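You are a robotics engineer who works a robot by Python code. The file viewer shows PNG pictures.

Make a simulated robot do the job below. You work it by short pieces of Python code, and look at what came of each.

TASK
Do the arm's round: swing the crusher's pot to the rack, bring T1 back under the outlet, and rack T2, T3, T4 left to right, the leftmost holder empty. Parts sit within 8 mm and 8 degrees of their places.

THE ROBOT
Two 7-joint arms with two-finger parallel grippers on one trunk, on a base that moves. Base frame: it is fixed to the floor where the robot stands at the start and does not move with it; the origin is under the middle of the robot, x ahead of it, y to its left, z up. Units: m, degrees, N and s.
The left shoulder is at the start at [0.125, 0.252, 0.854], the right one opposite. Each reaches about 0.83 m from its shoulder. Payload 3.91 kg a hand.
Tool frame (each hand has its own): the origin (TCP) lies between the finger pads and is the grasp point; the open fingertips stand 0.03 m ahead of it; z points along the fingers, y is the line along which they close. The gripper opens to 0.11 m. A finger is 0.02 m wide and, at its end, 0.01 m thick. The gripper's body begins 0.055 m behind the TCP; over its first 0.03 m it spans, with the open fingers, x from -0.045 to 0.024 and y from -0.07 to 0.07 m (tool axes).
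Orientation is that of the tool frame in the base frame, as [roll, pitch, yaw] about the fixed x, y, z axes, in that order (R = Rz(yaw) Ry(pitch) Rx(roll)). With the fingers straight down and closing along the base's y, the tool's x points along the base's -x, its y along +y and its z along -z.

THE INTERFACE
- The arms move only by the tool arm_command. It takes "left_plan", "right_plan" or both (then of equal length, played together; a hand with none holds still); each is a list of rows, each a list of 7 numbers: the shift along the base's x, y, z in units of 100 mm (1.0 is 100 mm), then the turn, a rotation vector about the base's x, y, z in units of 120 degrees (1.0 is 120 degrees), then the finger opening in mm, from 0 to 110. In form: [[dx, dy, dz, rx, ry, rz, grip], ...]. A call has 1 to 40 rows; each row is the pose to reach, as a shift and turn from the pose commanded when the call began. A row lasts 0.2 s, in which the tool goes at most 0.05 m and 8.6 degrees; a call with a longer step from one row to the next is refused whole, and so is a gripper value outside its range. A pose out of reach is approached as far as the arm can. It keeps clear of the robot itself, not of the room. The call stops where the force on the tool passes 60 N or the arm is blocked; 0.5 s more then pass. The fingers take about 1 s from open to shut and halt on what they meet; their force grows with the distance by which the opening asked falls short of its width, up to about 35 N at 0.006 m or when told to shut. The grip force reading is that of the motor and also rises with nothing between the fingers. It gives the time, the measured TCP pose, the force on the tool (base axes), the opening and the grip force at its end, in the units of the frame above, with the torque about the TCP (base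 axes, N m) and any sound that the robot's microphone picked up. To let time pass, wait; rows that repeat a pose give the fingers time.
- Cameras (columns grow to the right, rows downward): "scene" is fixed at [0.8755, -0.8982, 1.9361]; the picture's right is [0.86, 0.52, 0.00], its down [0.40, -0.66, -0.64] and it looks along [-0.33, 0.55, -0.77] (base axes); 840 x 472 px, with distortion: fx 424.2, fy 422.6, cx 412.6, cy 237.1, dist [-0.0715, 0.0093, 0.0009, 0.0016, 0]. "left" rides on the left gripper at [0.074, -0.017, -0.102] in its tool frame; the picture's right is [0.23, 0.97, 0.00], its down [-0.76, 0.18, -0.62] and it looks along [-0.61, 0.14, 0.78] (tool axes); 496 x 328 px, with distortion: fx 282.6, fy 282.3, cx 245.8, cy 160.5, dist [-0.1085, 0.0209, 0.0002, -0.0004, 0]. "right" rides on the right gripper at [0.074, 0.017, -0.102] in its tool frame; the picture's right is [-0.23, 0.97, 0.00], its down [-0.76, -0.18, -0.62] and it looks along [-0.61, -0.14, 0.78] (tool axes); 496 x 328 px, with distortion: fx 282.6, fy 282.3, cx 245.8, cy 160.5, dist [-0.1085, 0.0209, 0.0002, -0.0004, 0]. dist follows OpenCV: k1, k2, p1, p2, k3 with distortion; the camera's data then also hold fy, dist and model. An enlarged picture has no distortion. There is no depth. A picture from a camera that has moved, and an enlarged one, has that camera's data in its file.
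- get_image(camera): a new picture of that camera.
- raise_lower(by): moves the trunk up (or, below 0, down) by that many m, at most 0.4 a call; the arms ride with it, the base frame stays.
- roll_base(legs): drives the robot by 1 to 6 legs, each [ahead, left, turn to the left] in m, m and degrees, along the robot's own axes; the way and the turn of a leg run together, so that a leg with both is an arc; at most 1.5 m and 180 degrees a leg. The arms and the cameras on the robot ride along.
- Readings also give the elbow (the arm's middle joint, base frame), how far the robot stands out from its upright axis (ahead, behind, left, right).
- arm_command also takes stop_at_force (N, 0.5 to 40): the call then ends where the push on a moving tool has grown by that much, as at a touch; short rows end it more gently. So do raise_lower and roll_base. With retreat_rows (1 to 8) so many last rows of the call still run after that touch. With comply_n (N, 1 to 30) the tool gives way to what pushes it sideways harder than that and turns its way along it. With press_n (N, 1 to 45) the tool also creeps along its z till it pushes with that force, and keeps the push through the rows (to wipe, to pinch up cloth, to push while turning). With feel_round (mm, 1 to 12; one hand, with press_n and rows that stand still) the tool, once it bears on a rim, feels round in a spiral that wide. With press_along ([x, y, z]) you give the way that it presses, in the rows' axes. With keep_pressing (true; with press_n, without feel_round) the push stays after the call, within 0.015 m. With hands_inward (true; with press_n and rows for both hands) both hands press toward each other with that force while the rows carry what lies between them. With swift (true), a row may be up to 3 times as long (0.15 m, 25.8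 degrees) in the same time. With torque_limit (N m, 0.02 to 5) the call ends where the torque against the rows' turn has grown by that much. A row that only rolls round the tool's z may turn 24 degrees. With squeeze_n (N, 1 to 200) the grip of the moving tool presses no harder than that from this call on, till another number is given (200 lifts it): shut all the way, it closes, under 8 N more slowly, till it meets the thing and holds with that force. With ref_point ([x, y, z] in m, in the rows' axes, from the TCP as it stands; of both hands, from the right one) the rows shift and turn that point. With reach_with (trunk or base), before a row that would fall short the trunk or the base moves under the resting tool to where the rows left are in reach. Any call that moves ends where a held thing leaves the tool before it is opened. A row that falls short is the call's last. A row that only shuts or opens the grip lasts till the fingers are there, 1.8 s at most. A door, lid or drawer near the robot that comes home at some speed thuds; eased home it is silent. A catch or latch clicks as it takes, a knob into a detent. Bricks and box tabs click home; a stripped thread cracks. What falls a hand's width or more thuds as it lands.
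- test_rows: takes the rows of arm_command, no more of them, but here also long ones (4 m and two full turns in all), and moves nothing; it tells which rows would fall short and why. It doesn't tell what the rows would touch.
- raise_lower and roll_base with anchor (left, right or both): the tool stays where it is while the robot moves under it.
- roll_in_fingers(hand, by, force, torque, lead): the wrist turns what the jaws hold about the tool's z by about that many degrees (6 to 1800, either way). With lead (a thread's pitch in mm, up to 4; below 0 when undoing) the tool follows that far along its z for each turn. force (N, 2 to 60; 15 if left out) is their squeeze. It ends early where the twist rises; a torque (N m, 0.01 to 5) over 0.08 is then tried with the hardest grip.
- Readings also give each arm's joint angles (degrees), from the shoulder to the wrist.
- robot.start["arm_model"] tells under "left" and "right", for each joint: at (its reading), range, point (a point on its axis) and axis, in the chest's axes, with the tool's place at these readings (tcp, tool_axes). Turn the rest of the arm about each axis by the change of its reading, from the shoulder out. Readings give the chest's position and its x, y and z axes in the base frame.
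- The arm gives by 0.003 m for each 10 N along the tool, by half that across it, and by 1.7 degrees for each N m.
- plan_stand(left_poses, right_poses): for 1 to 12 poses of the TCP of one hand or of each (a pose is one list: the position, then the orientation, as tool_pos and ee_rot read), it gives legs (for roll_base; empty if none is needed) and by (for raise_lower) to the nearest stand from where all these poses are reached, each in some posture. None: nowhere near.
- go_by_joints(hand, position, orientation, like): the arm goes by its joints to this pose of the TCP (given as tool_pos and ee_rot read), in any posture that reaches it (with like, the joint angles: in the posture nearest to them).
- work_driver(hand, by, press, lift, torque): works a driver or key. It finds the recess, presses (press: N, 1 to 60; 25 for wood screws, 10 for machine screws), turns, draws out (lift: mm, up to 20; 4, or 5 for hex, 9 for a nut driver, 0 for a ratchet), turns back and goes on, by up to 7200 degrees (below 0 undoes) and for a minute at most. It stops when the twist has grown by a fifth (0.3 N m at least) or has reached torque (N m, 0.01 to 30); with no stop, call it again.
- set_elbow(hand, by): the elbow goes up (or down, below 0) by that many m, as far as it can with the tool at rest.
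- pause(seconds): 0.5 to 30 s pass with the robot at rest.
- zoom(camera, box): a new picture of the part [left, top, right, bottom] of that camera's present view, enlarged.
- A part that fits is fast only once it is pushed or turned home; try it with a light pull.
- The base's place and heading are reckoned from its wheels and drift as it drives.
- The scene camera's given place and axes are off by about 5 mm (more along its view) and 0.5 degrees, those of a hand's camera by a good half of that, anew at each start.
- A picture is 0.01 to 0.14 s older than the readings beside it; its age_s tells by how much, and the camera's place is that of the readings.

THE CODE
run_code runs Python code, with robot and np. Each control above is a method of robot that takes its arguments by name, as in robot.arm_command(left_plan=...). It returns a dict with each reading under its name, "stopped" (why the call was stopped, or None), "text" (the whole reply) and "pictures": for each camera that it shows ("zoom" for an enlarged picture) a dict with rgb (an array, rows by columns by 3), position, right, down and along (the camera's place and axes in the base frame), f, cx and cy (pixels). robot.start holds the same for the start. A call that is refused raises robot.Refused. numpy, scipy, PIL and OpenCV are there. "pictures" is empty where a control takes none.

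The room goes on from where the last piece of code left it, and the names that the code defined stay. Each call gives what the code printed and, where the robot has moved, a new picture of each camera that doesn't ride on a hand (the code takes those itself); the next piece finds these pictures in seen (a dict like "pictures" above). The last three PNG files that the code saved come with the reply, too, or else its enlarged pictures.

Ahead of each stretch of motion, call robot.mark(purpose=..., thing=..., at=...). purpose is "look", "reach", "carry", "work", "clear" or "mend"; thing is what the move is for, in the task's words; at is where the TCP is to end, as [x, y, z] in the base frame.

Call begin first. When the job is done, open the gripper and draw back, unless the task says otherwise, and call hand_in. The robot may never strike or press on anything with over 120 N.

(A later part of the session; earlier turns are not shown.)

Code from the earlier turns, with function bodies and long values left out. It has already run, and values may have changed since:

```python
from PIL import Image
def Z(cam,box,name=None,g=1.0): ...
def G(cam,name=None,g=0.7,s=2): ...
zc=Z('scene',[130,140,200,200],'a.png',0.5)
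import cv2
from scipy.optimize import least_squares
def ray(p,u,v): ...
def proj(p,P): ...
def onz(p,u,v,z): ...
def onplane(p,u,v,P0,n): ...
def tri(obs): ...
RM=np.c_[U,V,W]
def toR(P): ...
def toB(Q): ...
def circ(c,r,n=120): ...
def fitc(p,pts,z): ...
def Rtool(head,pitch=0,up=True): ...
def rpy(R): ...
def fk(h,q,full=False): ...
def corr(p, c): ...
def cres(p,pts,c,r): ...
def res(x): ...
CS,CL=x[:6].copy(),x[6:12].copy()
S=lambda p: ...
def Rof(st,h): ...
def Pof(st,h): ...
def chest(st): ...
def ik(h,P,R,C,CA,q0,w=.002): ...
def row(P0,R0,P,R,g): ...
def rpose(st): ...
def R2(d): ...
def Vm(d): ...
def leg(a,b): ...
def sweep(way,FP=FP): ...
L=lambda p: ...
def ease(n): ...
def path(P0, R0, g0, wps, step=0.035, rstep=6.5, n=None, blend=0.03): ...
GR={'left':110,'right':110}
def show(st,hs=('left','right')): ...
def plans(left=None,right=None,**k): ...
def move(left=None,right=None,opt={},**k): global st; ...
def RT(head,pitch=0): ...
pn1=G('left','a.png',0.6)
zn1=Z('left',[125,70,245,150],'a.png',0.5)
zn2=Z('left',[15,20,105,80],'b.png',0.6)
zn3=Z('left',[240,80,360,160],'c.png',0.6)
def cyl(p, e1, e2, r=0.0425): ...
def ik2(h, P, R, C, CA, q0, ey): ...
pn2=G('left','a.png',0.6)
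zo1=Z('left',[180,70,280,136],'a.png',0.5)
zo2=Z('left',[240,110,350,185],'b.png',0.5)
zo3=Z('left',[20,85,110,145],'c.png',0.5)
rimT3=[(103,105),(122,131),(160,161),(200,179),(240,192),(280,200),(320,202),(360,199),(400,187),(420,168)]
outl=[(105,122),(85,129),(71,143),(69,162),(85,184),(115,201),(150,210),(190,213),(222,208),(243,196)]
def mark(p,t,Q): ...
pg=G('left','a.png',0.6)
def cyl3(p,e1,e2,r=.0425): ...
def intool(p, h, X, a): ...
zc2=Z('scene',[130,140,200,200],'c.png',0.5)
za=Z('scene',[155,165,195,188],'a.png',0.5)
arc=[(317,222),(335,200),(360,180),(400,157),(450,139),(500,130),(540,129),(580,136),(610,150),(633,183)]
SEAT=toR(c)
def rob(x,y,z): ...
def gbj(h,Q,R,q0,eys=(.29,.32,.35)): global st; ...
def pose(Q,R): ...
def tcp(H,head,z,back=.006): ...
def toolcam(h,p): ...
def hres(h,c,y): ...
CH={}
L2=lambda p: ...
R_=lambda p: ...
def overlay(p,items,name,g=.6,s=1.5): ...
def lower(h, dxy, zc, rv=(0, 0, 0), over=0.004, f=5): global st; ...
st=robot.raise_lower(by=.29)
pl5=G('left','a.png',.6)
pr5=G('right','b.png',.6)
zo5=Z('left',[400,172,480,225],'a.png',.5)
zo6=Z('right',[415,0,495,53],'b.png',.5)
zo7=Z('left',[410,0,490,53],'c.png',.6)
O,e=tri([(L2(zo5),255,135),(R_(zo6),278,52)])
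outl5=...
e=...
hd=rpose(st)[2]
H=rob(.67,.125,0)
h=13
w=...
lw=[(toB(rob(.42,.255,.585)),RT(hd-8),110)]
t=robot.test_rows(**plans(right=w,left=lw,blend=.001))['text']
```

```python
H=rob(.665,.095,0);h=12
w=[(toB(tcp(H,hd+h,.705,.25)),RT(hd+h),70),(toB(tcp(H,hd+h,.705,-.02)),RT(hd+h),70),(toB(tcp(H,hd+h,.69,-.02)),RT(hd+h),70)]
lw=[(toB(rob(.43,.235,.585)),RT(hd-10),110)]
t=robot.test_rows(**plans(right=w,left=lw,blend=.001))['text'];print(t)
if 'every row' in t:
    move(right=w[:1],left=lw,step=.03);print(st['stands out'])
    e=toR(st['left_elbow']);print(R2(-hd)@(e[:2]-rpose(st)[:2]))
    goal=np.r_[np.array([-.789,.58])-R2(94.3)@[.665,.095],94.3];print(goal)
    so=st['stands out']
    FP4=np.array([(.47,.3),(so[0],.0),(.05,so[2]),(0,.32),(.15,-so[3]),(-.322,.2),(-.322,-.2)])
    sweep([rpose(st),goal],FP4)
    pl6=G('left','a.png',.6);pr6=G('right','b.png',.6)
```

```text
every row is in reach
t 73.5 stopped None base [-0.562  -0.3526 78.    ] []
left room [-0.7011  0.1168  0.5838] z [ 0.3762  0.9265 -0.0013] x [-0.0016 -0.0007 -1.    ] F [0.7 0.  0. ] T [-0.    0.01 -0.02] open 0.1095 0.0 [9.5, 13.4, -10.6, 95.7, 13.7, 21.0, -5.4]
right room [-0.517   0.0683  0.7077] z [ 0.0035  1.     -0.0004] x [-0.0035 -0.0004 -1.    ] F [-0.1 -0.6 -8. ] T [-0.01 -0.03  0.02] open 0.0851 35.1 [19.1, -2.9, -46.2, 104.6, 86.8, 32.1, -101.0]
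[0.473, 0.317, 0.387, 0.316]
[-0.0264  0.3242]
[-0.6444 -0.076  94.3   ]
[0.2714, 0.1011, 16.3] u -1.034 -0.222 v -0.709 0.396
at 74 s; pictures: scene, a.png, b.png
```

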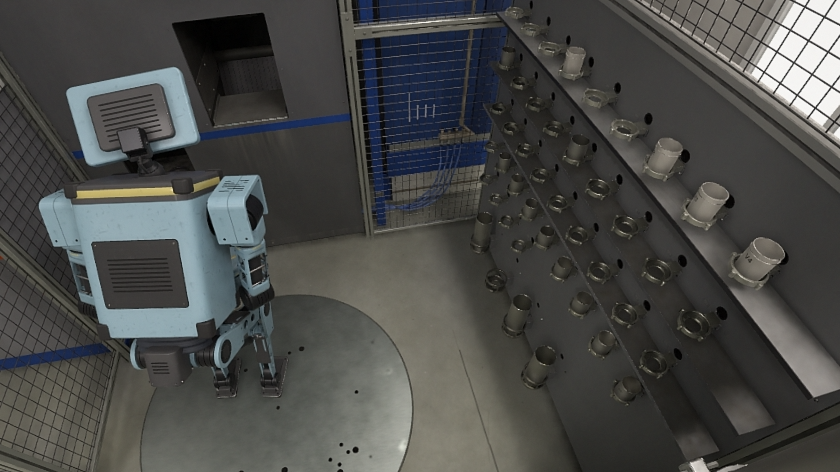

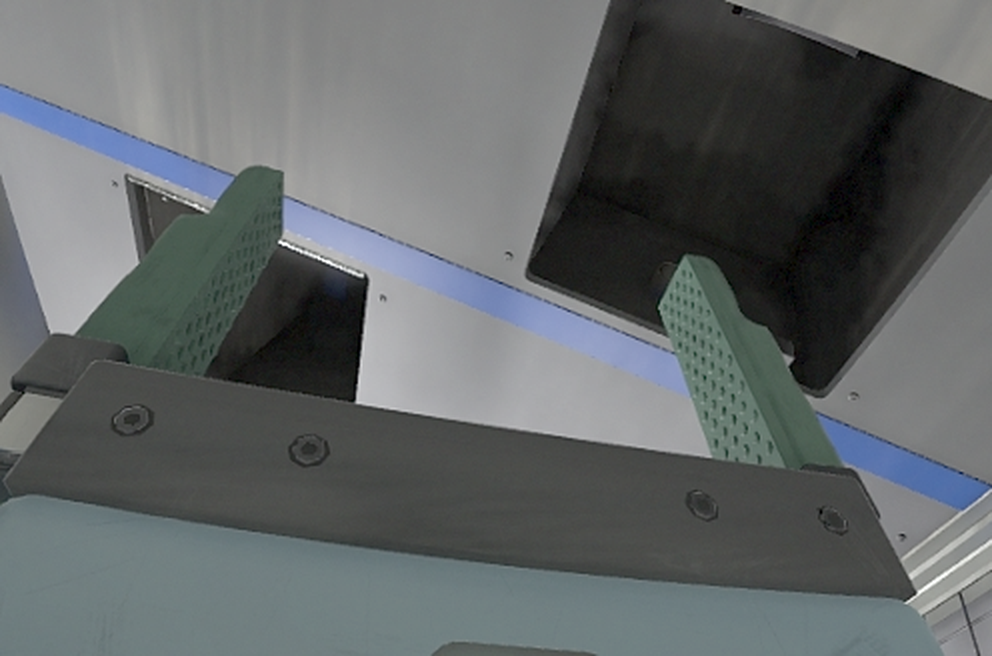

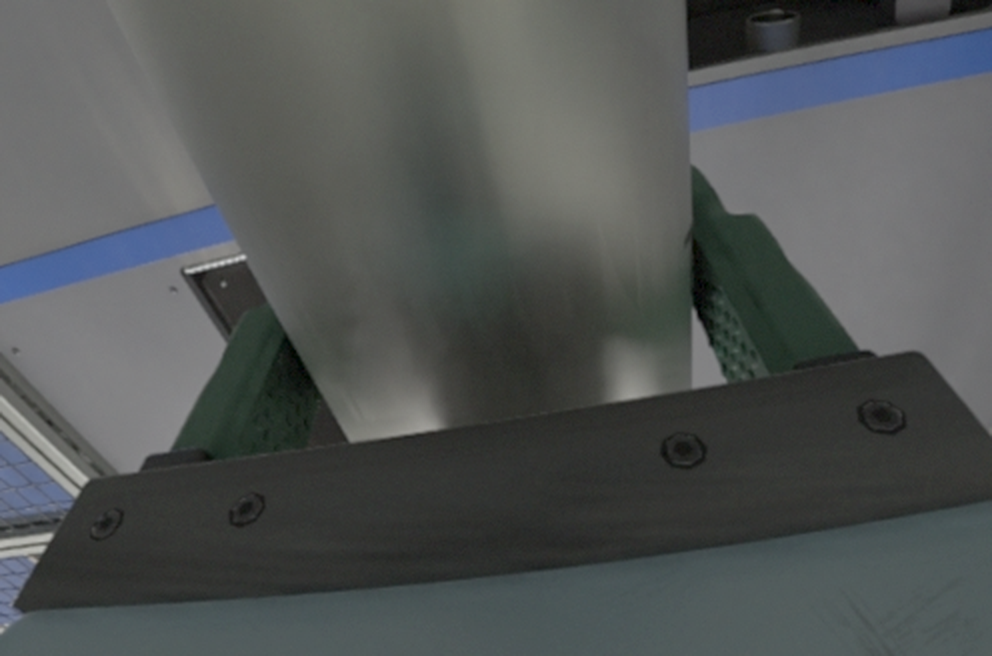

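```python
zp1=Z('left',[230,105,300,152],'a.png',.6)
zp2=Z('left',[390,175,460,222],'b.png',.6)
zp3=Z('left',[355,0,445,60],'c.png',.5)
zp4=Z('right',[350,0,430,53])
st=robot.roll_base(legs=[leg(rpose(st),goal)]);show(st)
```

```text
t 76.4 stopped None base [-0.6463 -0.0771 94.6   ] []
left room [-0.9187  0.3281  0.5846] z [ 0.0976  0.9952 -0.0012] x [-0.0014 -0.0011 -1.    ] F [ 1.4 -0.4  0.8] T [-0.01  0.02  0.  ] open 0.1095 0.0 [9.4, 13.4, -10.6, 95.9, 13.7, 20.9, -5.4]
right room [-0.727   0.3358  0.7066] z [-0.284   0.9588  0.0067] x [-0.0039  0.0058 -1.    ] F [-0.2 -0.6 -8. ] T [-0.03 -0.02  0.  ] open 0.0851 34.6 [21.0, -1.1, -48.3, 104.4, 88.1, 34.8, -100.6]
at 76 s; pictures: scene, a.png, b.png, c.png
```

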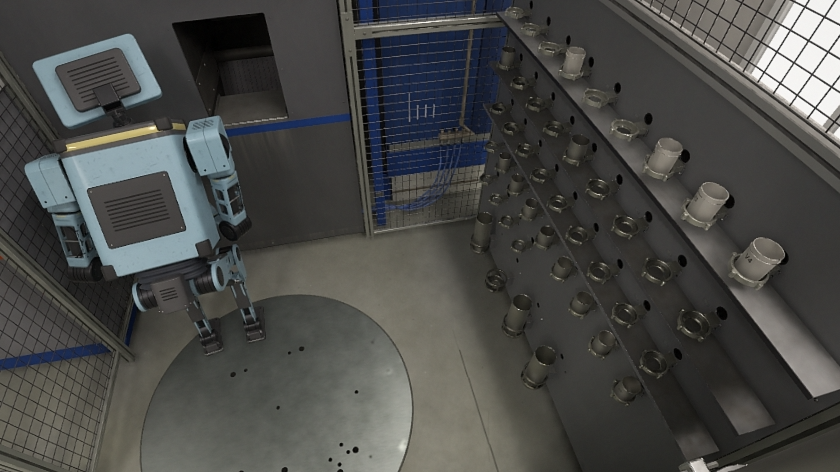

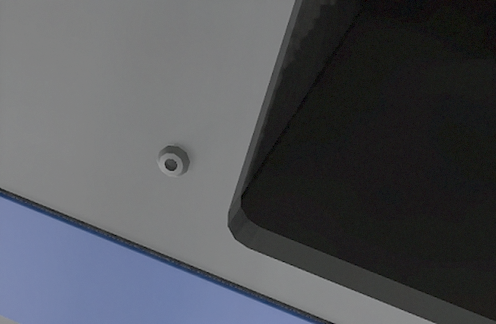

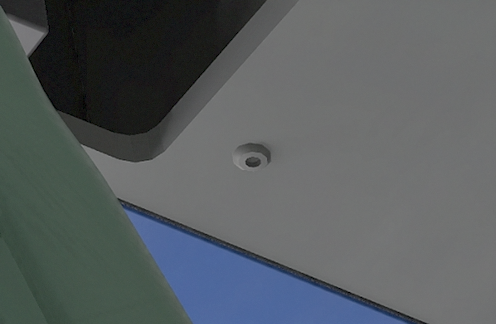

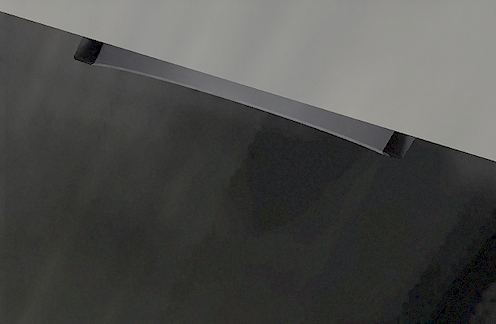

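```python
pl7=G('left','a.png',.6);pr7=G('right','b.png',.6)
Image.fromarray((255*(zp4['rgb']/255.)**.5).astype(np.uint8)).save('c.png')
```

```text
at 76 s; pictures: a.png, b.png, c.png
```

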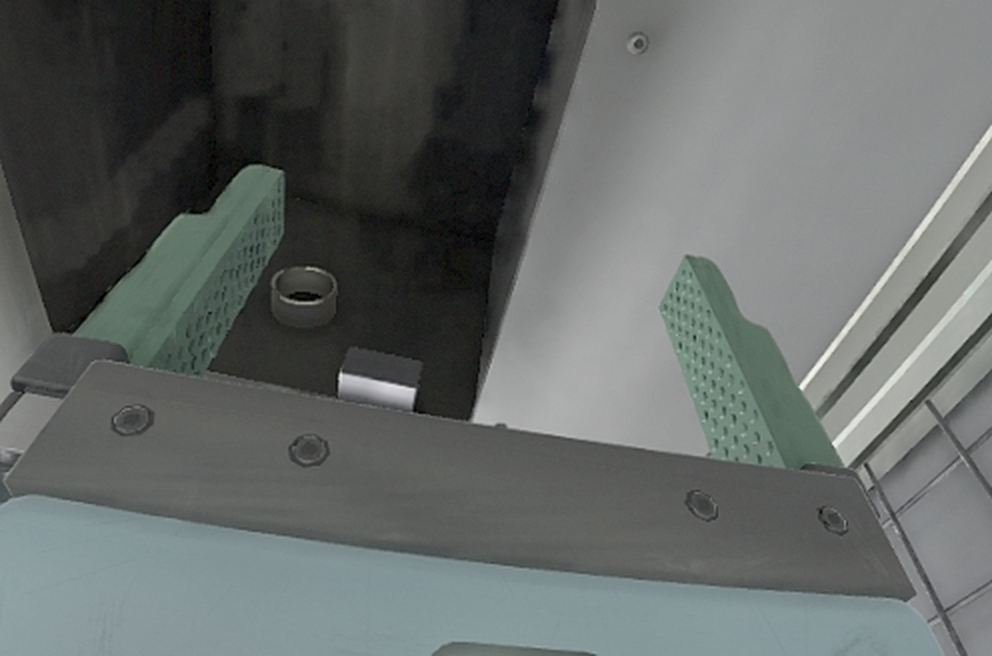

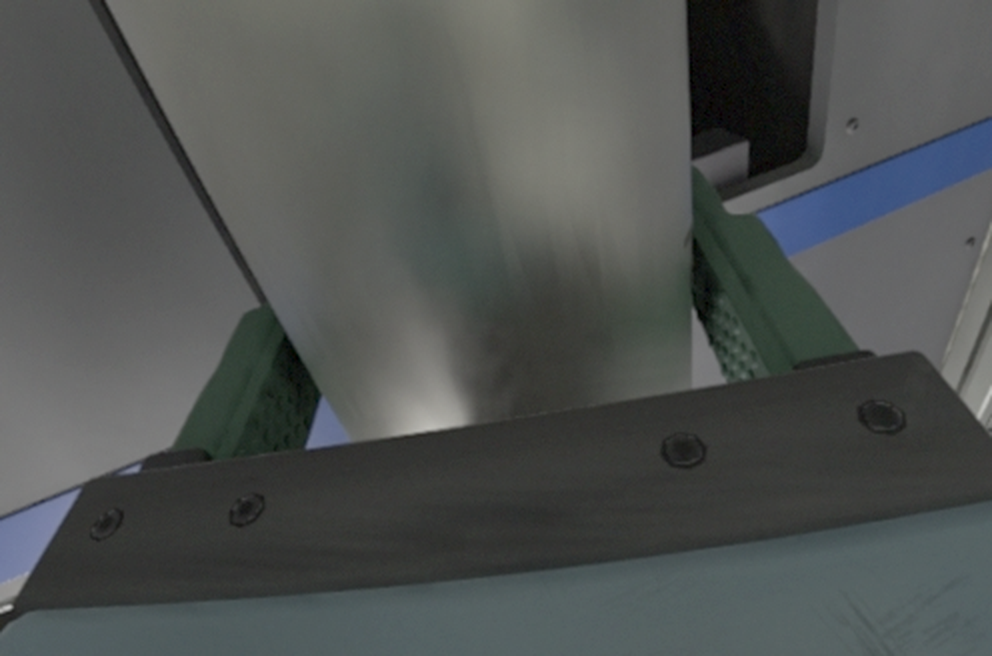

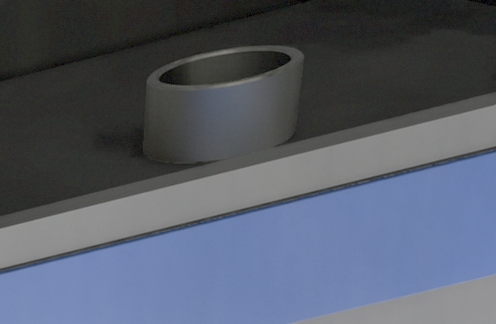

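```python
zq1=Z('left',[110,125,230,210],'a.png',.5)
zq2=Z('left',[270,0,350,53],'b.png',.6)
zq3=Z('right',[340,40,450,112],'c.png',.55)
```

```text
at 76 s; pictures: a.png, b.png, c.png
```

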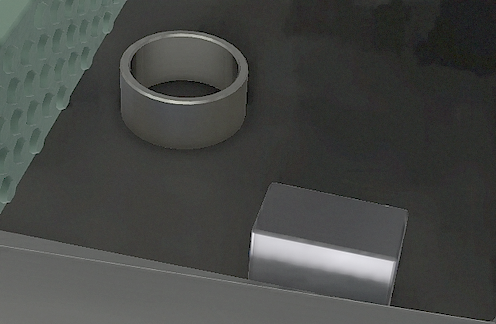

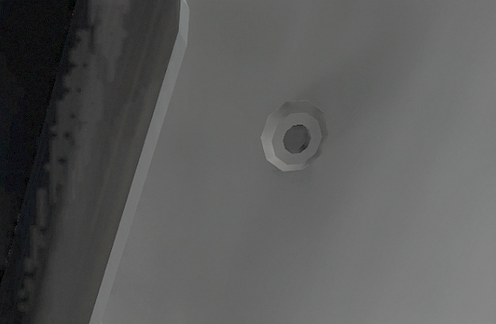

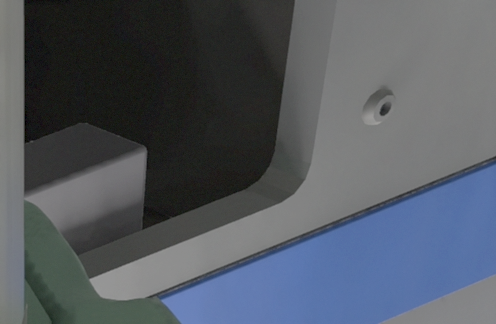

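```python
# view groups: (stand, camera, pictures)
VG=[('A','left',[pn1,zn1,zn2,zn3]),('A','left',[pn2,zo1,zo2,zo3]),('A','left',[pg]),
    ('B','left',[pl5,zo5,zo7]),('B','right',[pr5,zo6]),('B','left',[pl6,zp1,zp2,zp3]),('B','right',[pr6,zp4]),
    ('C','left',[pl7,zq1,zq2]),('C','right',[pr7,zq3]),('S','scene',[zc,za,zc2])]
names=dict(sw=.1645,st=.768,sb=.536,w=.145,top=.785,fl=.521,zs=.802,oa=0,ob=.125,oz=.79,orr=.026,ca=0,cb=.125,cr=.055,ch=.012,a0=-.107,a1=-.058,b1=.02,b2=.045,bz=.762,ta=-.028,tb=.1,tz=.752)
NK=list(names)
def ba(x,ret=False):
    m=dict(zip(NK,x));i=len(NK)
    SP=dict(zip('ABCS',x[i:i+12].reshape(4,3)));i+=12
    cc={'left':x[i:i+6],'right':x[i+6:i+12],'scene':x[i+12:i+18]};i+=18
    fy={'left':x[i:i+7],'right':x[i+7:i+14]};i+=14
    nz=x[i:].reshape(-1,6)
    o=[]
    for h in('left','right'):o+=[hres(h,cc[h],fy[h]),cc[h][:3]/np.radians(.3),cc[h][3:]/.003]
    o+=[(cc['scene'][:3]-CS[:3])/np.radians(.2),(cc['scene'][3:]-CS[3:])/.006,(nz[:,:3]/np.radians(.1)).ravel(),(nz[:,3:]/.0008).ravel()]
    PC={}
    for (s_,cam,pics),n_ in zip(VG,nz):
        u0,v0,th=SP[s_];M=RM@cv2.Rodrigues(np.array([0,0,th]))[0];O=toB([u0,v0,0])
        for p in pics:
            q=corr(p,cc[cam]+n_)
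            q['position']=M.T@(q['position']-O)
            for k in('right','down','along'):q[k]=M.T@q[k]
            PC[id(p)]=q
    sg=lambda p:.6 if 'dist' in p else 1.5
    def pt(P,*obs):
        for p,u,v in obs:o.append((proj(PC[id(p)],np.array(P))[0]-[u,v])/sg(p))
    def line(P,d,p,pts,r=0):
        q=PC[id(p)]
        for u,v in pts:
            c,dd=ray(q,u,v);n=np.cross(d,dd);n/=np.linalg.norm(n);e=(np.array(P)-c)@n
            w_=np.array(P)-c;w_=w_-(w_@d)*np.array(d);dist=np.linalg.norm(w_)/np.linalg.norm(np.cross(d,dd))
            o.append([((abs(e)-r) if r else e)/dist*q['f']/sg(p)])
    def cir(c,r,p,pts):
        q=PC[id(p)];Pp=proj(q,circ(c,r,181));a=Pp[:-1];b=Pp[1:]-a
        for uv in pts:
            k=np.argmin(np.linalg.norm(a+b/2-uv,axis=1));w_=uv-a[k];o.append([(b[k,0]*w_[1]-b[k,1]*w_[0])/np.linalg.norm(b[k])/sg(p)])
    sd=-.003
    pt([m['sw'],sd,m['sb']],(zn2,107,122),(zo7,98,134),(zc,758,361))
    pt([-m['sw'],sd,m['sb']],(zn3,317,112),(zq2,297,139),(zc,217,434))
    pt([m['sw'],sd,m['st']],(zo3,101,171),(zo6,117,163),(zp1,172,164.5),(zc,612,71))
    pt([-m['sw'],sd,m['st']],(zp2,253,161),(zq3,385,109),(zc,14,143))
    oc=[m['oa'],m['ob'],m['oz']]
    cir(oc,m['orr'],zo1,outl);cir(oc,m['orr'],zo5,outl5)
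    cir(oc,m['orr'],zq1,[(120,67),(130,46),(152,34),(182,30),(215,36),(240,52),(248,72),(237,93),(210,103),(180,104),(150,98),(128,85)])
    pt(oc,(zo6,278,52),(zp4,225,68))
    pt([m['a1'],m['b2'],m['bz']],(zo2,88,89),(zq1,272,182));pt([m['a0'],m['b2'],m['bz']],(zo2,264,121),(zq1,408,209),(zq3,83,123))
    pt([m['a0'],m['b1'],m['bz']],(zo2,279,178),(zq1,399,259),(zq3,147,148),(zc,131,121));pt([m['a1'],m['b1'],m['bz']],(zo2,92,144),(zq1,252,229),(zc,222,109))
    cir([m['ca'],m['cb'],m['fl']],m['cr'],za,arc)
    at_=[m['ca'],m['cb'],m['fl']+m['ch']]
    cir(at_,m['cr'],za,[(300,196),(330,164),(380,133),(440,108),(500,100),(560,104),(600,125),(618,154)])
    cir(at_,m['cr'],zp3,[(93,65),(140,77),(240,104),(330,134),(385,153)])
    Xa,Za=np.array([1.,0,0]),np.array([0,0,1.])
    for p,pts in[(pl5,[(99,34),(335,177),(494,280)]),(pr5,[(47,147.5)]),(zo6,[(2,278),(494,140)]),(zp1,[(2,189),(330,322)]),(zp2,[(120,199),(424,322)]),(zp4,[(2,269),(494,147)]),(zq3,[(160,293),(494,157)]),(zo3,[(2,262),(222,299)]),(pl6,[(1,42)]),(pr6,[(1,132.5)]),(pr7,[(1,257.5)]),(zc,[(2,99),(838,4)])]:line([0,0,m['zs']],Xa,p,pts)
    for p,pts in[(zo3,[(168,2),(218,215)]),(zn2,[(141,320),(214,127)]),(zp1,[(295,2),(230,208)]),(zo6,[(195,2),(159,176)]),(zo7,[(83,322),(204,132)])]:line([m['w'],0,0],Za,p,pts)
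    for p,pts in[(zq2,[(186,47),(101,322)]),(zp2,[(297,2),(168,148)]),(zq3,[(336,2),(309,168)])]:line([-m['w'],0,0],Za,p,pts)
    for p,pts in[(zo2,[(2,230),(360,293)]),(zp1,[(255,251),(420,322)]),(zq3,[(92,278),(275,205)]),(zo6,[(180,193),(494,104)])]:line([0,0,m['top']],Xa,p,pts)
    for p,pts in[(zn2,[(270,106),(494,161)]),(zn3,[(45,1),(235,50)]),(zo7,[(270,97),(494,154)]),(zc,[(275,445),(722,384)])]:line([0,0,m['fl']],Xa,p,pts)
    T=[m['ta'],m['tb'],0]
    line(T,Za,zn1,[(197,120),(152,320),(427,170),(402,320)],.0425);line(T,Za,pg,[(172.3,2),(160.3,195),(444.8,2),(319.8,220)],.0425)
    cir([m['ta'],m['tb'],m['fl']],.0425,zc,[(416,345),(432,356),(460,361),(495,354),(530,335),(548,313),(551,298)])
    cir([m['ta'],m['tb'],m['tz']],.0425,zo1,rimT3)
    if ret:return m,SP,cc,nz
    return np.concatenate([np.ravel(k) for k in o])
f0=[.0093,.03,.055,.022,-.062,.046,.025]
x0=np.r_[list(names.values()),-.779,.4625,-.036,-.794,.457,-.03,-.794,.457,-.03,-.822,.46,0,CH['left'],CH['right'],CS,f0,f0,np.zeros(6*len(VG))]
import time;t0=time.time()
sol=least_squares(ba,x0,loss='soft_l1',x_scale=.003,max_nfev=25);print(sol.cost,len(sol.fun),time.time()-t0)
m,SP,cc,nz=ba(sol.x,True);sd=np.sqrt(np.diag(np.linalg.pinv(sol.jac.T@sol.jac)))
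print({k:(round(float(v),4),round(float(e),4)) for (k,v),e in zip(m.items(),sd)});print(SP,sd[len(NK):len(NK)+12])
for k,v in cc.items():print(k,np.degrees(v[:3]),v[3:])
```

```text
41.79076291912439 303 13.055722713470459
{'sw': (0.1625, 0.0006), 'st': (0.7707, 0.0008), 'sb': (0.5417, 0.0008), 'w': (0.1446, 0.0005), 'top': (0.7878, 0.0009), 'fl': (0.5266, 0.0009), 'zs': (0.8, 0.0009), 'oa': (0.0003, 0.0004), 'ob': (0.1232, 0.0014), 'oz': (0.7899, 0.0012), 'orr': (0.026, 0.0002), 'ca': (0.0015, 0.0008), 'cb': (0.1223, 0.0013), 'cr': (0.0543, 0.0005), 'ch': (0.013, 0.0004), 'a0': (-0.106, 0.0005), 'a1': (-0.0569, 0.0004), 'b1': (0.0137, 0.0006), 'b2': (0.0389, 0.0007), 'bz': (0.7662, 0.0009), 'ta': (-0.0247, 0.0003), 'tb': (0.0979, 0.0009), 'tz': (0.7564, 0.0009)}
{'A': array([-0.7849,  0.4639, -0.0482]), 'B': array([-0.7927,  0.4538, -0.0366]), 'C': array([-0.7925,  0.456 , -0.0443]), 'S': array([-0.8098,  0.4503,  0.0059])} [0.0007 0.0012 0.0028 0.0013 0.0017 0.0032 0.0011 0.0016 0.0037 0.0118
 0.0112 0.0068]
left [-0.0641 -0.3985 -0.0471] [ 0.0038 -0.0007 -0.0045]
right [ 0.1128  0.2537 -0.101 ] [-0.0019 -0.002   0.0027]
scene [ 0.3868  0.039  -0.3119] [-0.0006 -0.0061  0.0071]
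at 76 s; pictures: none, as the robot has not moved
```

```python
L3=lambda p:corr(p,cc['left']);R3=lambda p:corr(p,cc['right'])
print(intool(pr7,'right',*cyl3(R3(pr7),[(53,2),(176,218)],[(343,2),(346,190)])))
def nic(a,b,z,s_='C'):
    u0,v0,th=SP[s_];return np.r_[np.array([u0,v0])+R2(np.degrees(th))@[a,b],z]
seat=nic(.0006,.1228,0);print(seat)
hh=106
mark('carry','T1',tcp(seat,hh,.698,.003))
move(right=[(toB(tcp(seat,hh,.7115,.20)),RT(hh),70),(toB(tcp(seat,hh,.7115,.03)),RT(hh),70),(toB(tcp(seat,hh,.708,.003)),RT(hh),70)],step=.02)
pl8=G('left','a.png',.6);pr8=G('right','b.png',.6);zq4=Z('left',[100,80,240,173],'c.png',.5)
```

```text
(array([0.    , 0.0001, 0.0035]), array([-0.9999,  0.0007,  0.0158]))
[-0.7864  0.5787  0.    ]
t 79.4 stopped None base [-0.649  -0.0776 94.5   ] []
right room [-0.7851  0.577   0.7077] z [-0.279   0.9603 -0.0052] x [ 0.0023 -0.0047 -1.    ] F [-0.2  0.5 -8.8] T [-0.01  0.02  0.02] open 0.0851 35.0 [59.7, -15.3, -36.6, 57.6, 88.4, 27.7, -83.9]
at 79 s; pictures: scene, a.png, b.png, c.png
```

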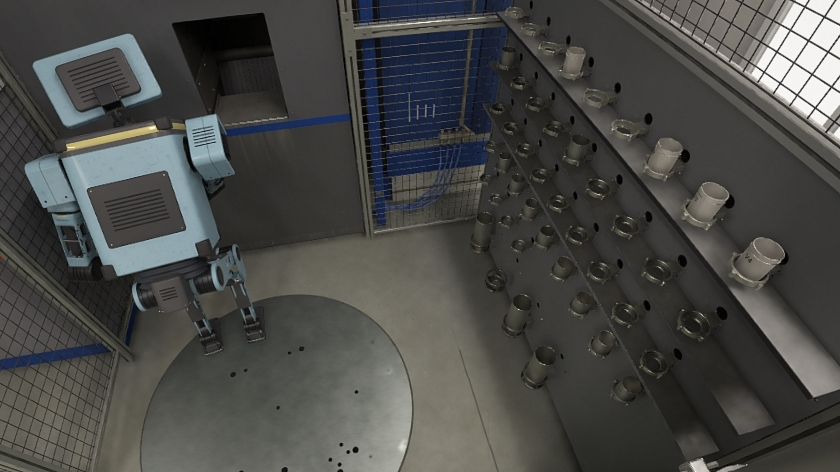

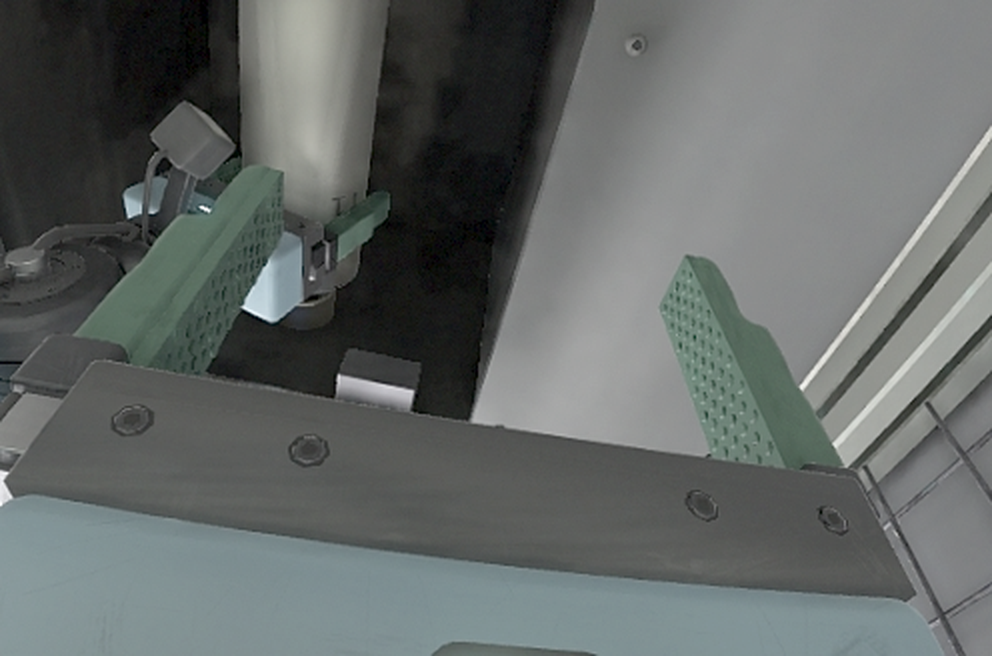

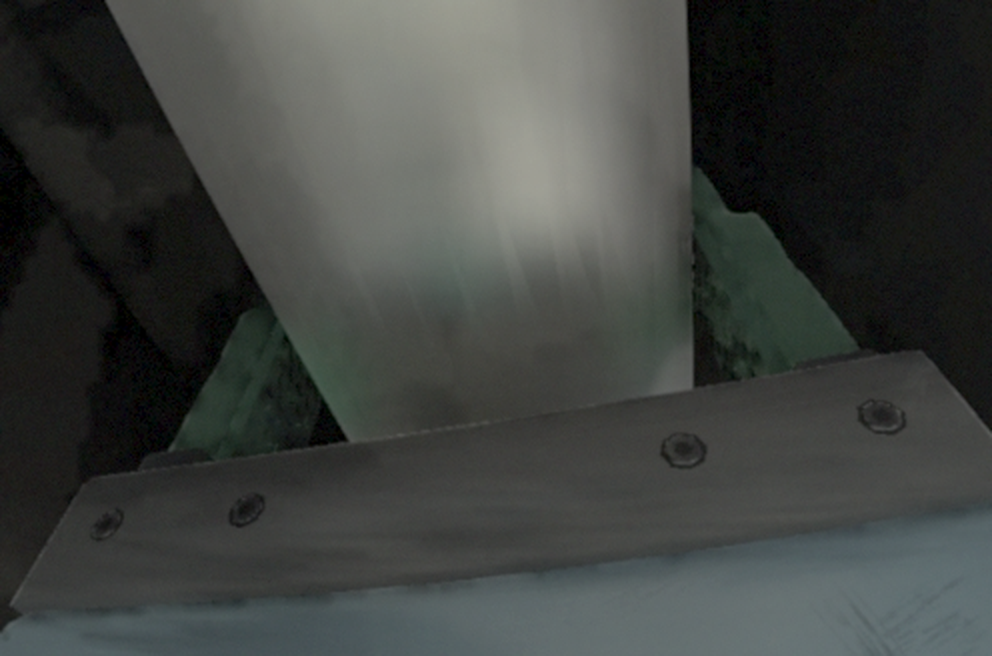

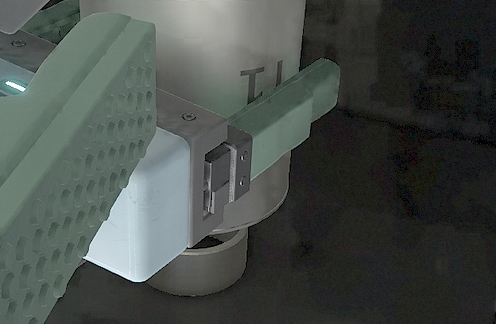

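```python
zq5=Z('left',[100,0,220,80],'a.png',.6)
def edges(p,rows,x0,x1,sign):
    g=cv2.GaussianBlur(p['rgb'].astype(float).mean(2),(0,0),1.);out=[]
    for y in rows:
        d=np.gradient(g[y])*sign;k=x0+np.argmax(d[x0:x1]);a,b,c=d[k-1:k+2];out.append((k+.5*(a-c)/(a-2*b+c),y))
    return out
e1=edges(zq5,range(20,200,30),30,160,1);e2=edges(zq5,range(20,300,40),300,450,-1)
print('T1',cyl(L3(zq5),e1,e2))
oo=[(247,232),(238,243),(220,251),(200,254),(185,253)]
s=least_squares(lambda x:cres(L3(zq4),oo,np.r_[x,.7899],.026),toB(seat)[:2]);print('outlet',toR(np.r_[s.x,0]))
overlay(L3(zq4),[(seat+[0,0,.7899],.026,'red'),(seat+[0,0,.7664],.0425,'lime')],'b.png',.5,2)
```

```text
T1 (array([-0.7864,  0.5779]), array([63.79, 63.79, 63.79, 63.79, 63.79, 63.78]), array([76.75, 76.75, 76.74, 76.74, 76.74, 76.74, 76.74]))
outlet [-0.787   0.5789  0.    ]
at 79 s; pictures: a.png, b.png
```

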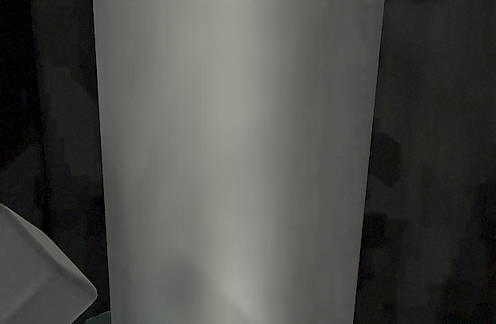

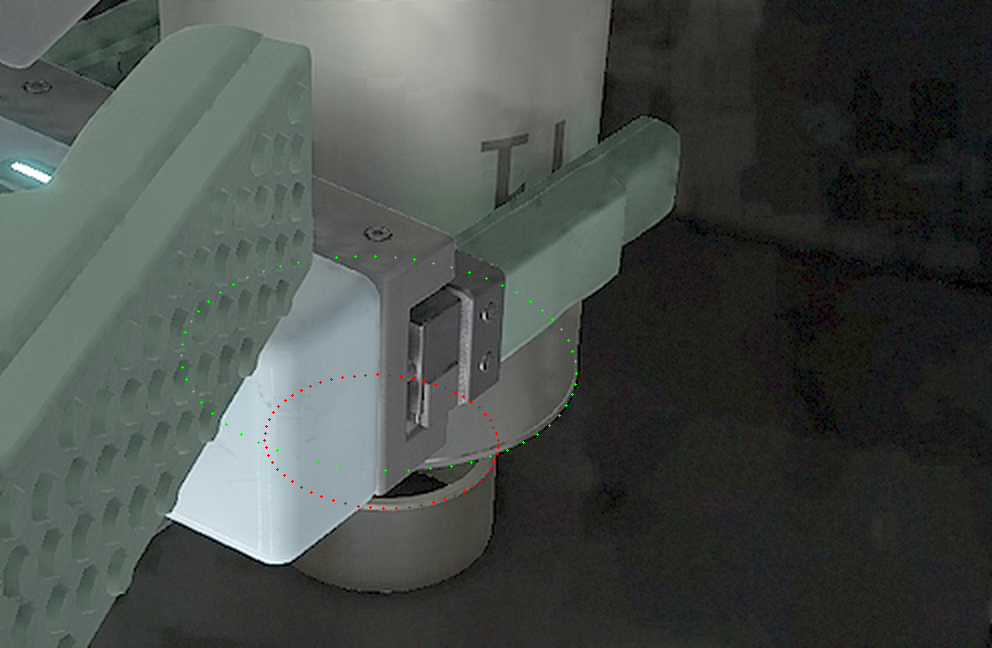

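```python
lower('right',(-.0007,.0018),.698)
pl9=G('left','a.png',.6)
```

```text
t 81.9 stopped stopped in row 10 (right hand): the force on the tool changed by as much as was asked; the commanded pose now lies on the row's line, as far along as the tool got base [-0.6489 -0.0776 94.5   ] []
right room [-0.785   0.5786  0.6972] z [-0.279   0.9603 -0.0013] x [ 0.0015 -0.0009 -1.    ] F [-1.4  0.2 -4.8] T [0.13 0.05 0.  ] open 0.0851 34.6 [61.0, -15.0, -38.3, 54.3, 85.4, 28.9, -78.3]
at 82 s; pictures: scene, a.png
```

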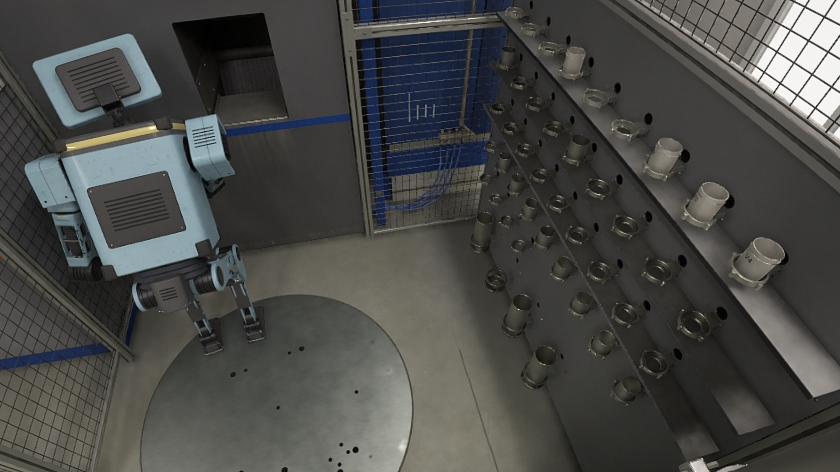

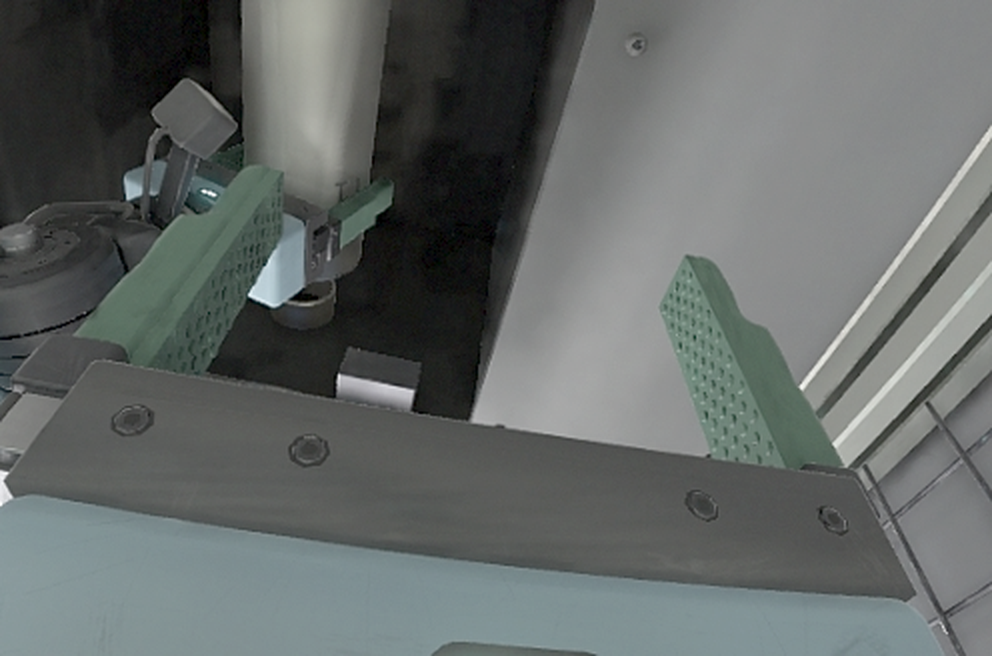

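```python
p0=toR(Pof(st,'right'));R=Rof(st,'right');d=np.array([np.cos(np.radians(hh)),np.sin(np.radians(hh)),0]);hd=rpose(st)[2]
rest=rob(.385,-.39,.59)
w=[(toB(p0-.235*d),R,110),(toB(rob(.40,-.12,.65)),RT(hd+5),110),(toB(rest),RT(hd-5),110)]
print(rest,robot.test_rows(**plans(right=w,step=.03))['text'])
mark('clear','T1',rest)
st=robot.arm_command(right_plan=[[0,0,0,0,0,0,110]]);GR['right']=110
move(right=w,step=.03)
pl9=G('left','a.png',.6)
zq5=Z('left',[100,0,220,80])
e1=edges(zq5,range(20,200,30),30,160,1);e2=edges(zq5,range(20,300,40),300,450,-1)
print('T1',cyl(L3(zq5),e1,e2))
zq4=Z('left',[100,80,240,173])
overlay(L3(zq4),[(seat+[0,0,.7899],.026,'red'),(seat+[0,0,.7564],.0425,'lime')],'b.png',.5,2);print(st['stands out'])
```

```text
[-0.2904  0.3369  0.59  ] every row is in reach
t 88.5 stopped None base [-0.649  -0.0776 94.5   ] []
right room [-0.2914  0.3359  0.5891] z [0.0105 0.9999 0.0039] x [-0.0035  0.0039 -1.    ] F [ 0.9 -0.  -0.2] T [ 0.01  0.03 -0.02] open 0.1095 0.0 [6.4, 43.7, -25.6, 96.7, 75.0, 49.4, -36.6]
T1 (array([-0.7876,  0.5795]), array([64.07, 64.06, 64.06, 64.06, 64.06, 64.06]), array([76.97, 76.98, 76.97, 76.97, 76.97, 76.98, 76.97]))
[0.472, 0.317, 0.386, 0.552]
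at 89 s; pictures: scene, a.png, b.png
```

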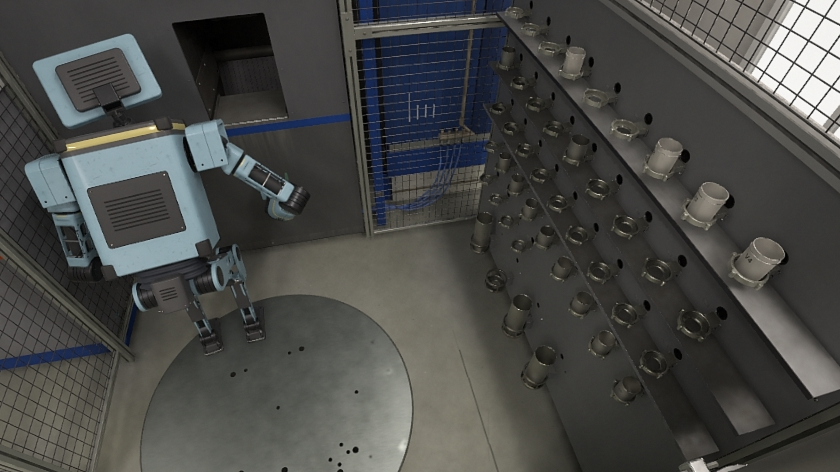

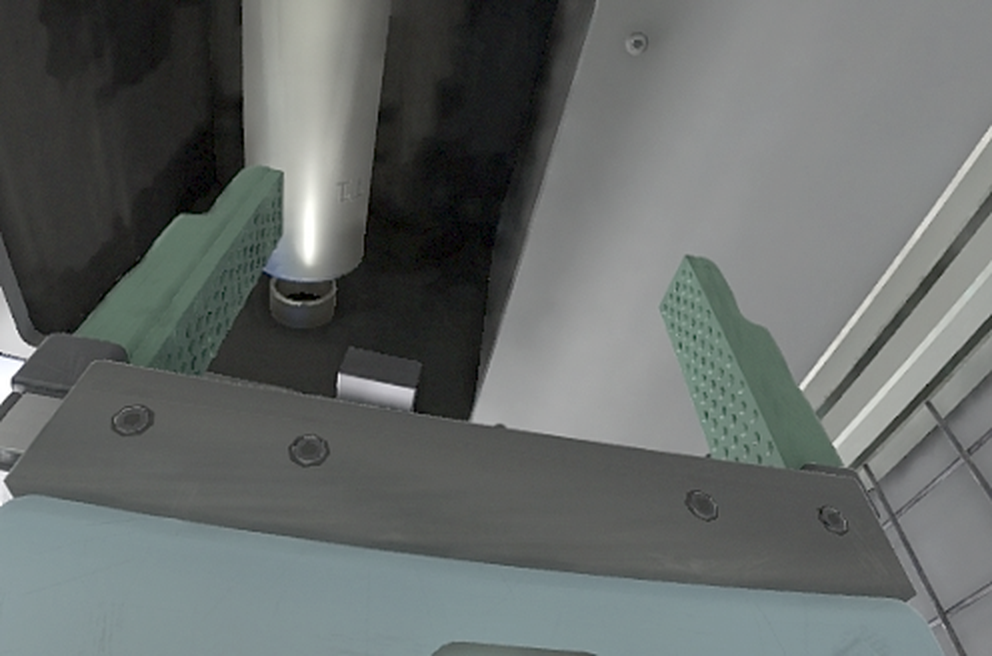

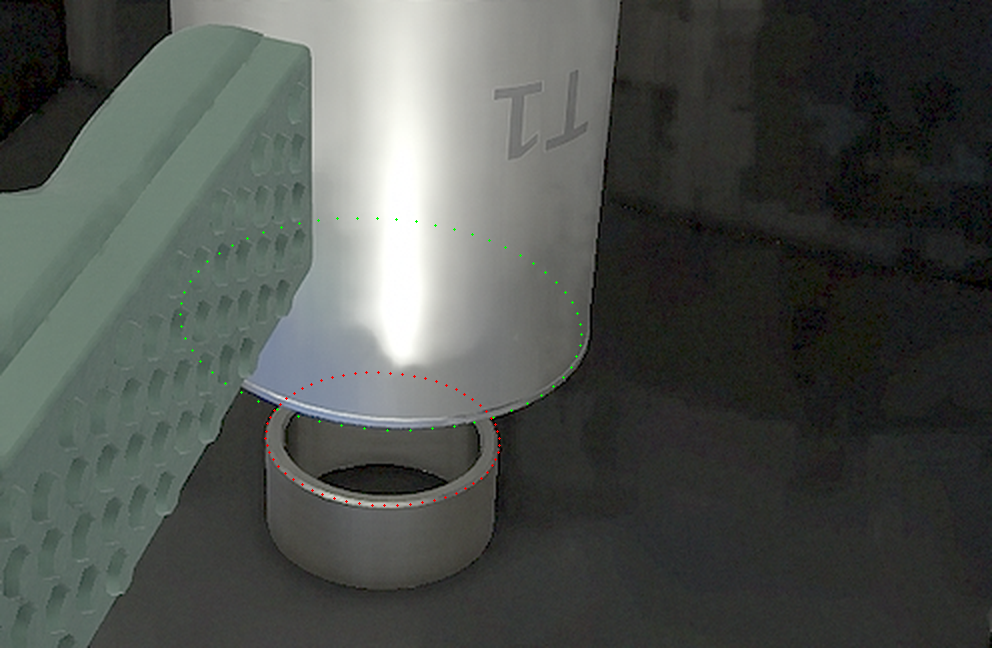

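```python
FP5=np.array([(.472,.30),(.42,-.46),(-.03,.39),(0,.32),(0,-.552),(-.322,.2),(-.322,-.2)])
way=[[-.655,-.067,97],[-.50,-.27,66],[-.2,-.3,12],[.075,-.20,0]]
sweep(way,FP5)
mark('reach','T2',[.68,-.67,.297])
st=robot.roll_base(legs=[leg(a,b) for a,b in zip(way[:-1],way[1:])]);show(st)
zc3=Z('scene',[145,155,200,195],'a.png',0.5)
zs=Z('scene',[400,170,600,400],'b.png',0.6)
```

```text
[-0.18, -0.1856, -31.0] u -1.038 0.091 v -0.645 0.406
[0.2224, -0.2202, -54.0] u -0.868 0.311 v -0.84 0.307
[0.2845, 0.0708, -12.0] u -0.557 0.547 v -0.84 0.19
t 95.2 stopped None base [ 0.0812 -0.2436 -2.7   ] []
left room [ 0.5221 -0.0273  0.5845] z [ 0.9748 -0.2232 -0.0028] x [-0.0022  0.0027 -1.    ] F [0.1 0.3 0. ] T [-0.01 -0.02  0.  ] open 0.1095 0.0 [9.4, 13.4, -10.5, 96.0, 13.7, 20.8, -5.4]
right room [ 0.4496 -0.6487  0.5898] z [ 0.991  -0.134   0.0016] x [ 0.002   0.0029 -1.    ] F [0.3 0.3 0.1] T [-0.    0.01 -0.01] open 0.1095 0.1 [6.3, 43.8, -25.6, 96.8, 75.0, 49.2, -36.7]
at 95 s; pictures: scene, a.png, b.png
```

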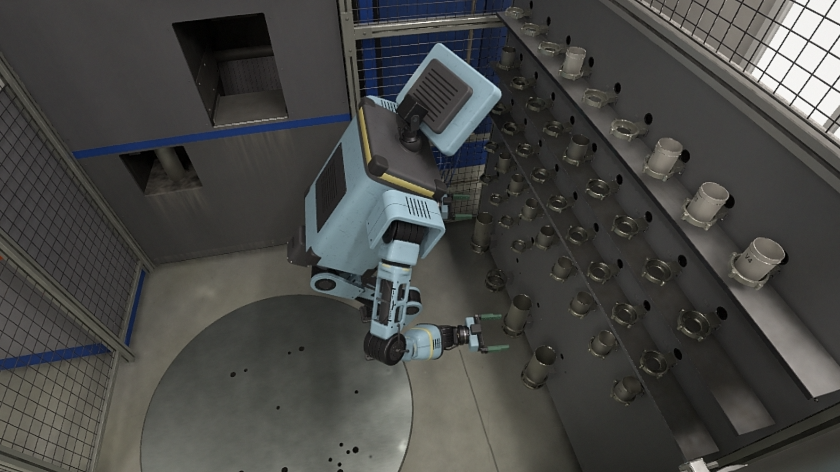

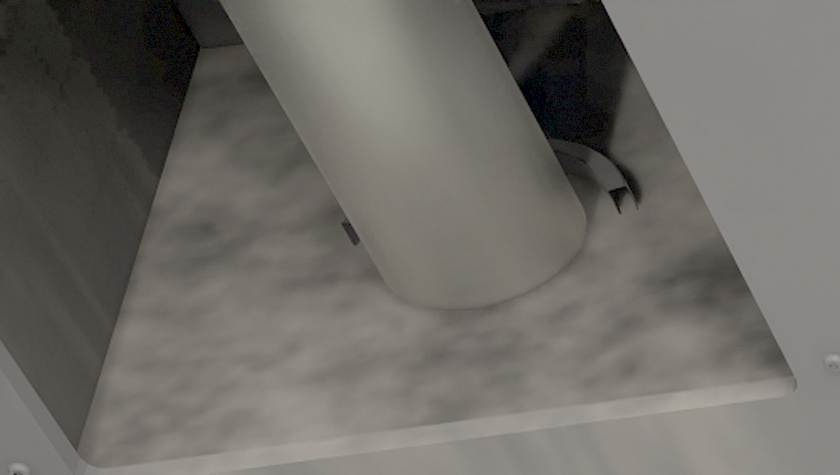

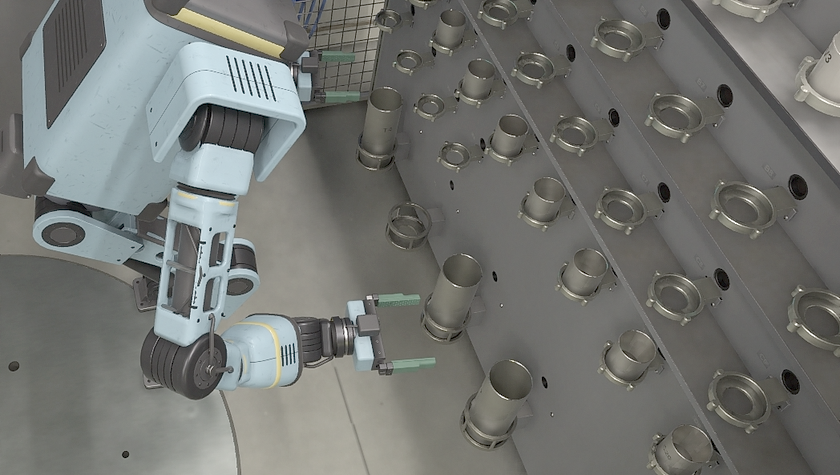

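```python
c,r,e=fitc(S(zc3),[(390,290),(415,304),(455,310),(500,303),(540,286),(570,263),(586,235)],.515);print('T1 off seat',toR(c)-SEAT,r,e)
tl=toR(onz(S(zs),357,76,.5845));tr=toR(onz(S(zs),428,330,.5898));print(tl,tr)
for h in('left','right'):print(toR(Pof(st,h)+.03*Rof(st,h)[:,2]))
if tl[0]<.575:
    st=robot.raise_lower(by=-.29);show(st);print(st['text'].split('right_elbow')[1])
    pl10=G('left','a.png',.6);pr10=G('right','b.png',.6)
```

```text
T1 off seat [-0.0023  0.0046  0.    ] 0.04284364975180749 0.0005134406200012834
[ 0.549  -0.0063  0.5845] [ 0.4867 -0.6256  0.5898]
[ 0.5513 -0.034   0.5844]
[ 0.4794 -0.6527  0.5898]
t 99.2 stopped None base [ 0.0816 -0.2435 -2.7   ] []
left room [ 0.5227 -0.0272  0.2949] z [ 0.9751 -0.2215 -0.0016] x [-0.0013  0.0011 -1.    ] F [ 0.2  1.1 -0.4] T [0.01 0.01 0.  ] open 0.1095 0.0 [11.6, 12.1, -8.3, 100.5, 7.7, 26.6, -2.2]
right room [ 0.4501 -0.6489  0.3   ] z [ 0.9907 -0.1357  0.001 ] x [ 0.0012  0.0013 -1.    ] F [-0.9  0.1  0.3] T [0.01 0.05 0.02] open 0.1095 0.1 [3.4, 27.4, -4.4, 99.3, 45.0, 40.1, -19.3]
: [0.4676, -0.4424, 0.5078]
trunk travel left (down, up): [0.0, 0.514]
robot x, y, heading: [0.2264, -0.1212, 40.6]
stands out: [0.499, 0.308, 0.378, 0.471]
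chest position: [0.3334, -0.0287, 0.7575]
chest axes: [[0.5102, 0.4414, -0.7381], [-0.6542, 0.7563, 0.0], [0.5582, 0.4829, 0.6747]]
at 99 s; pictures: scene, a.png, b.png
```

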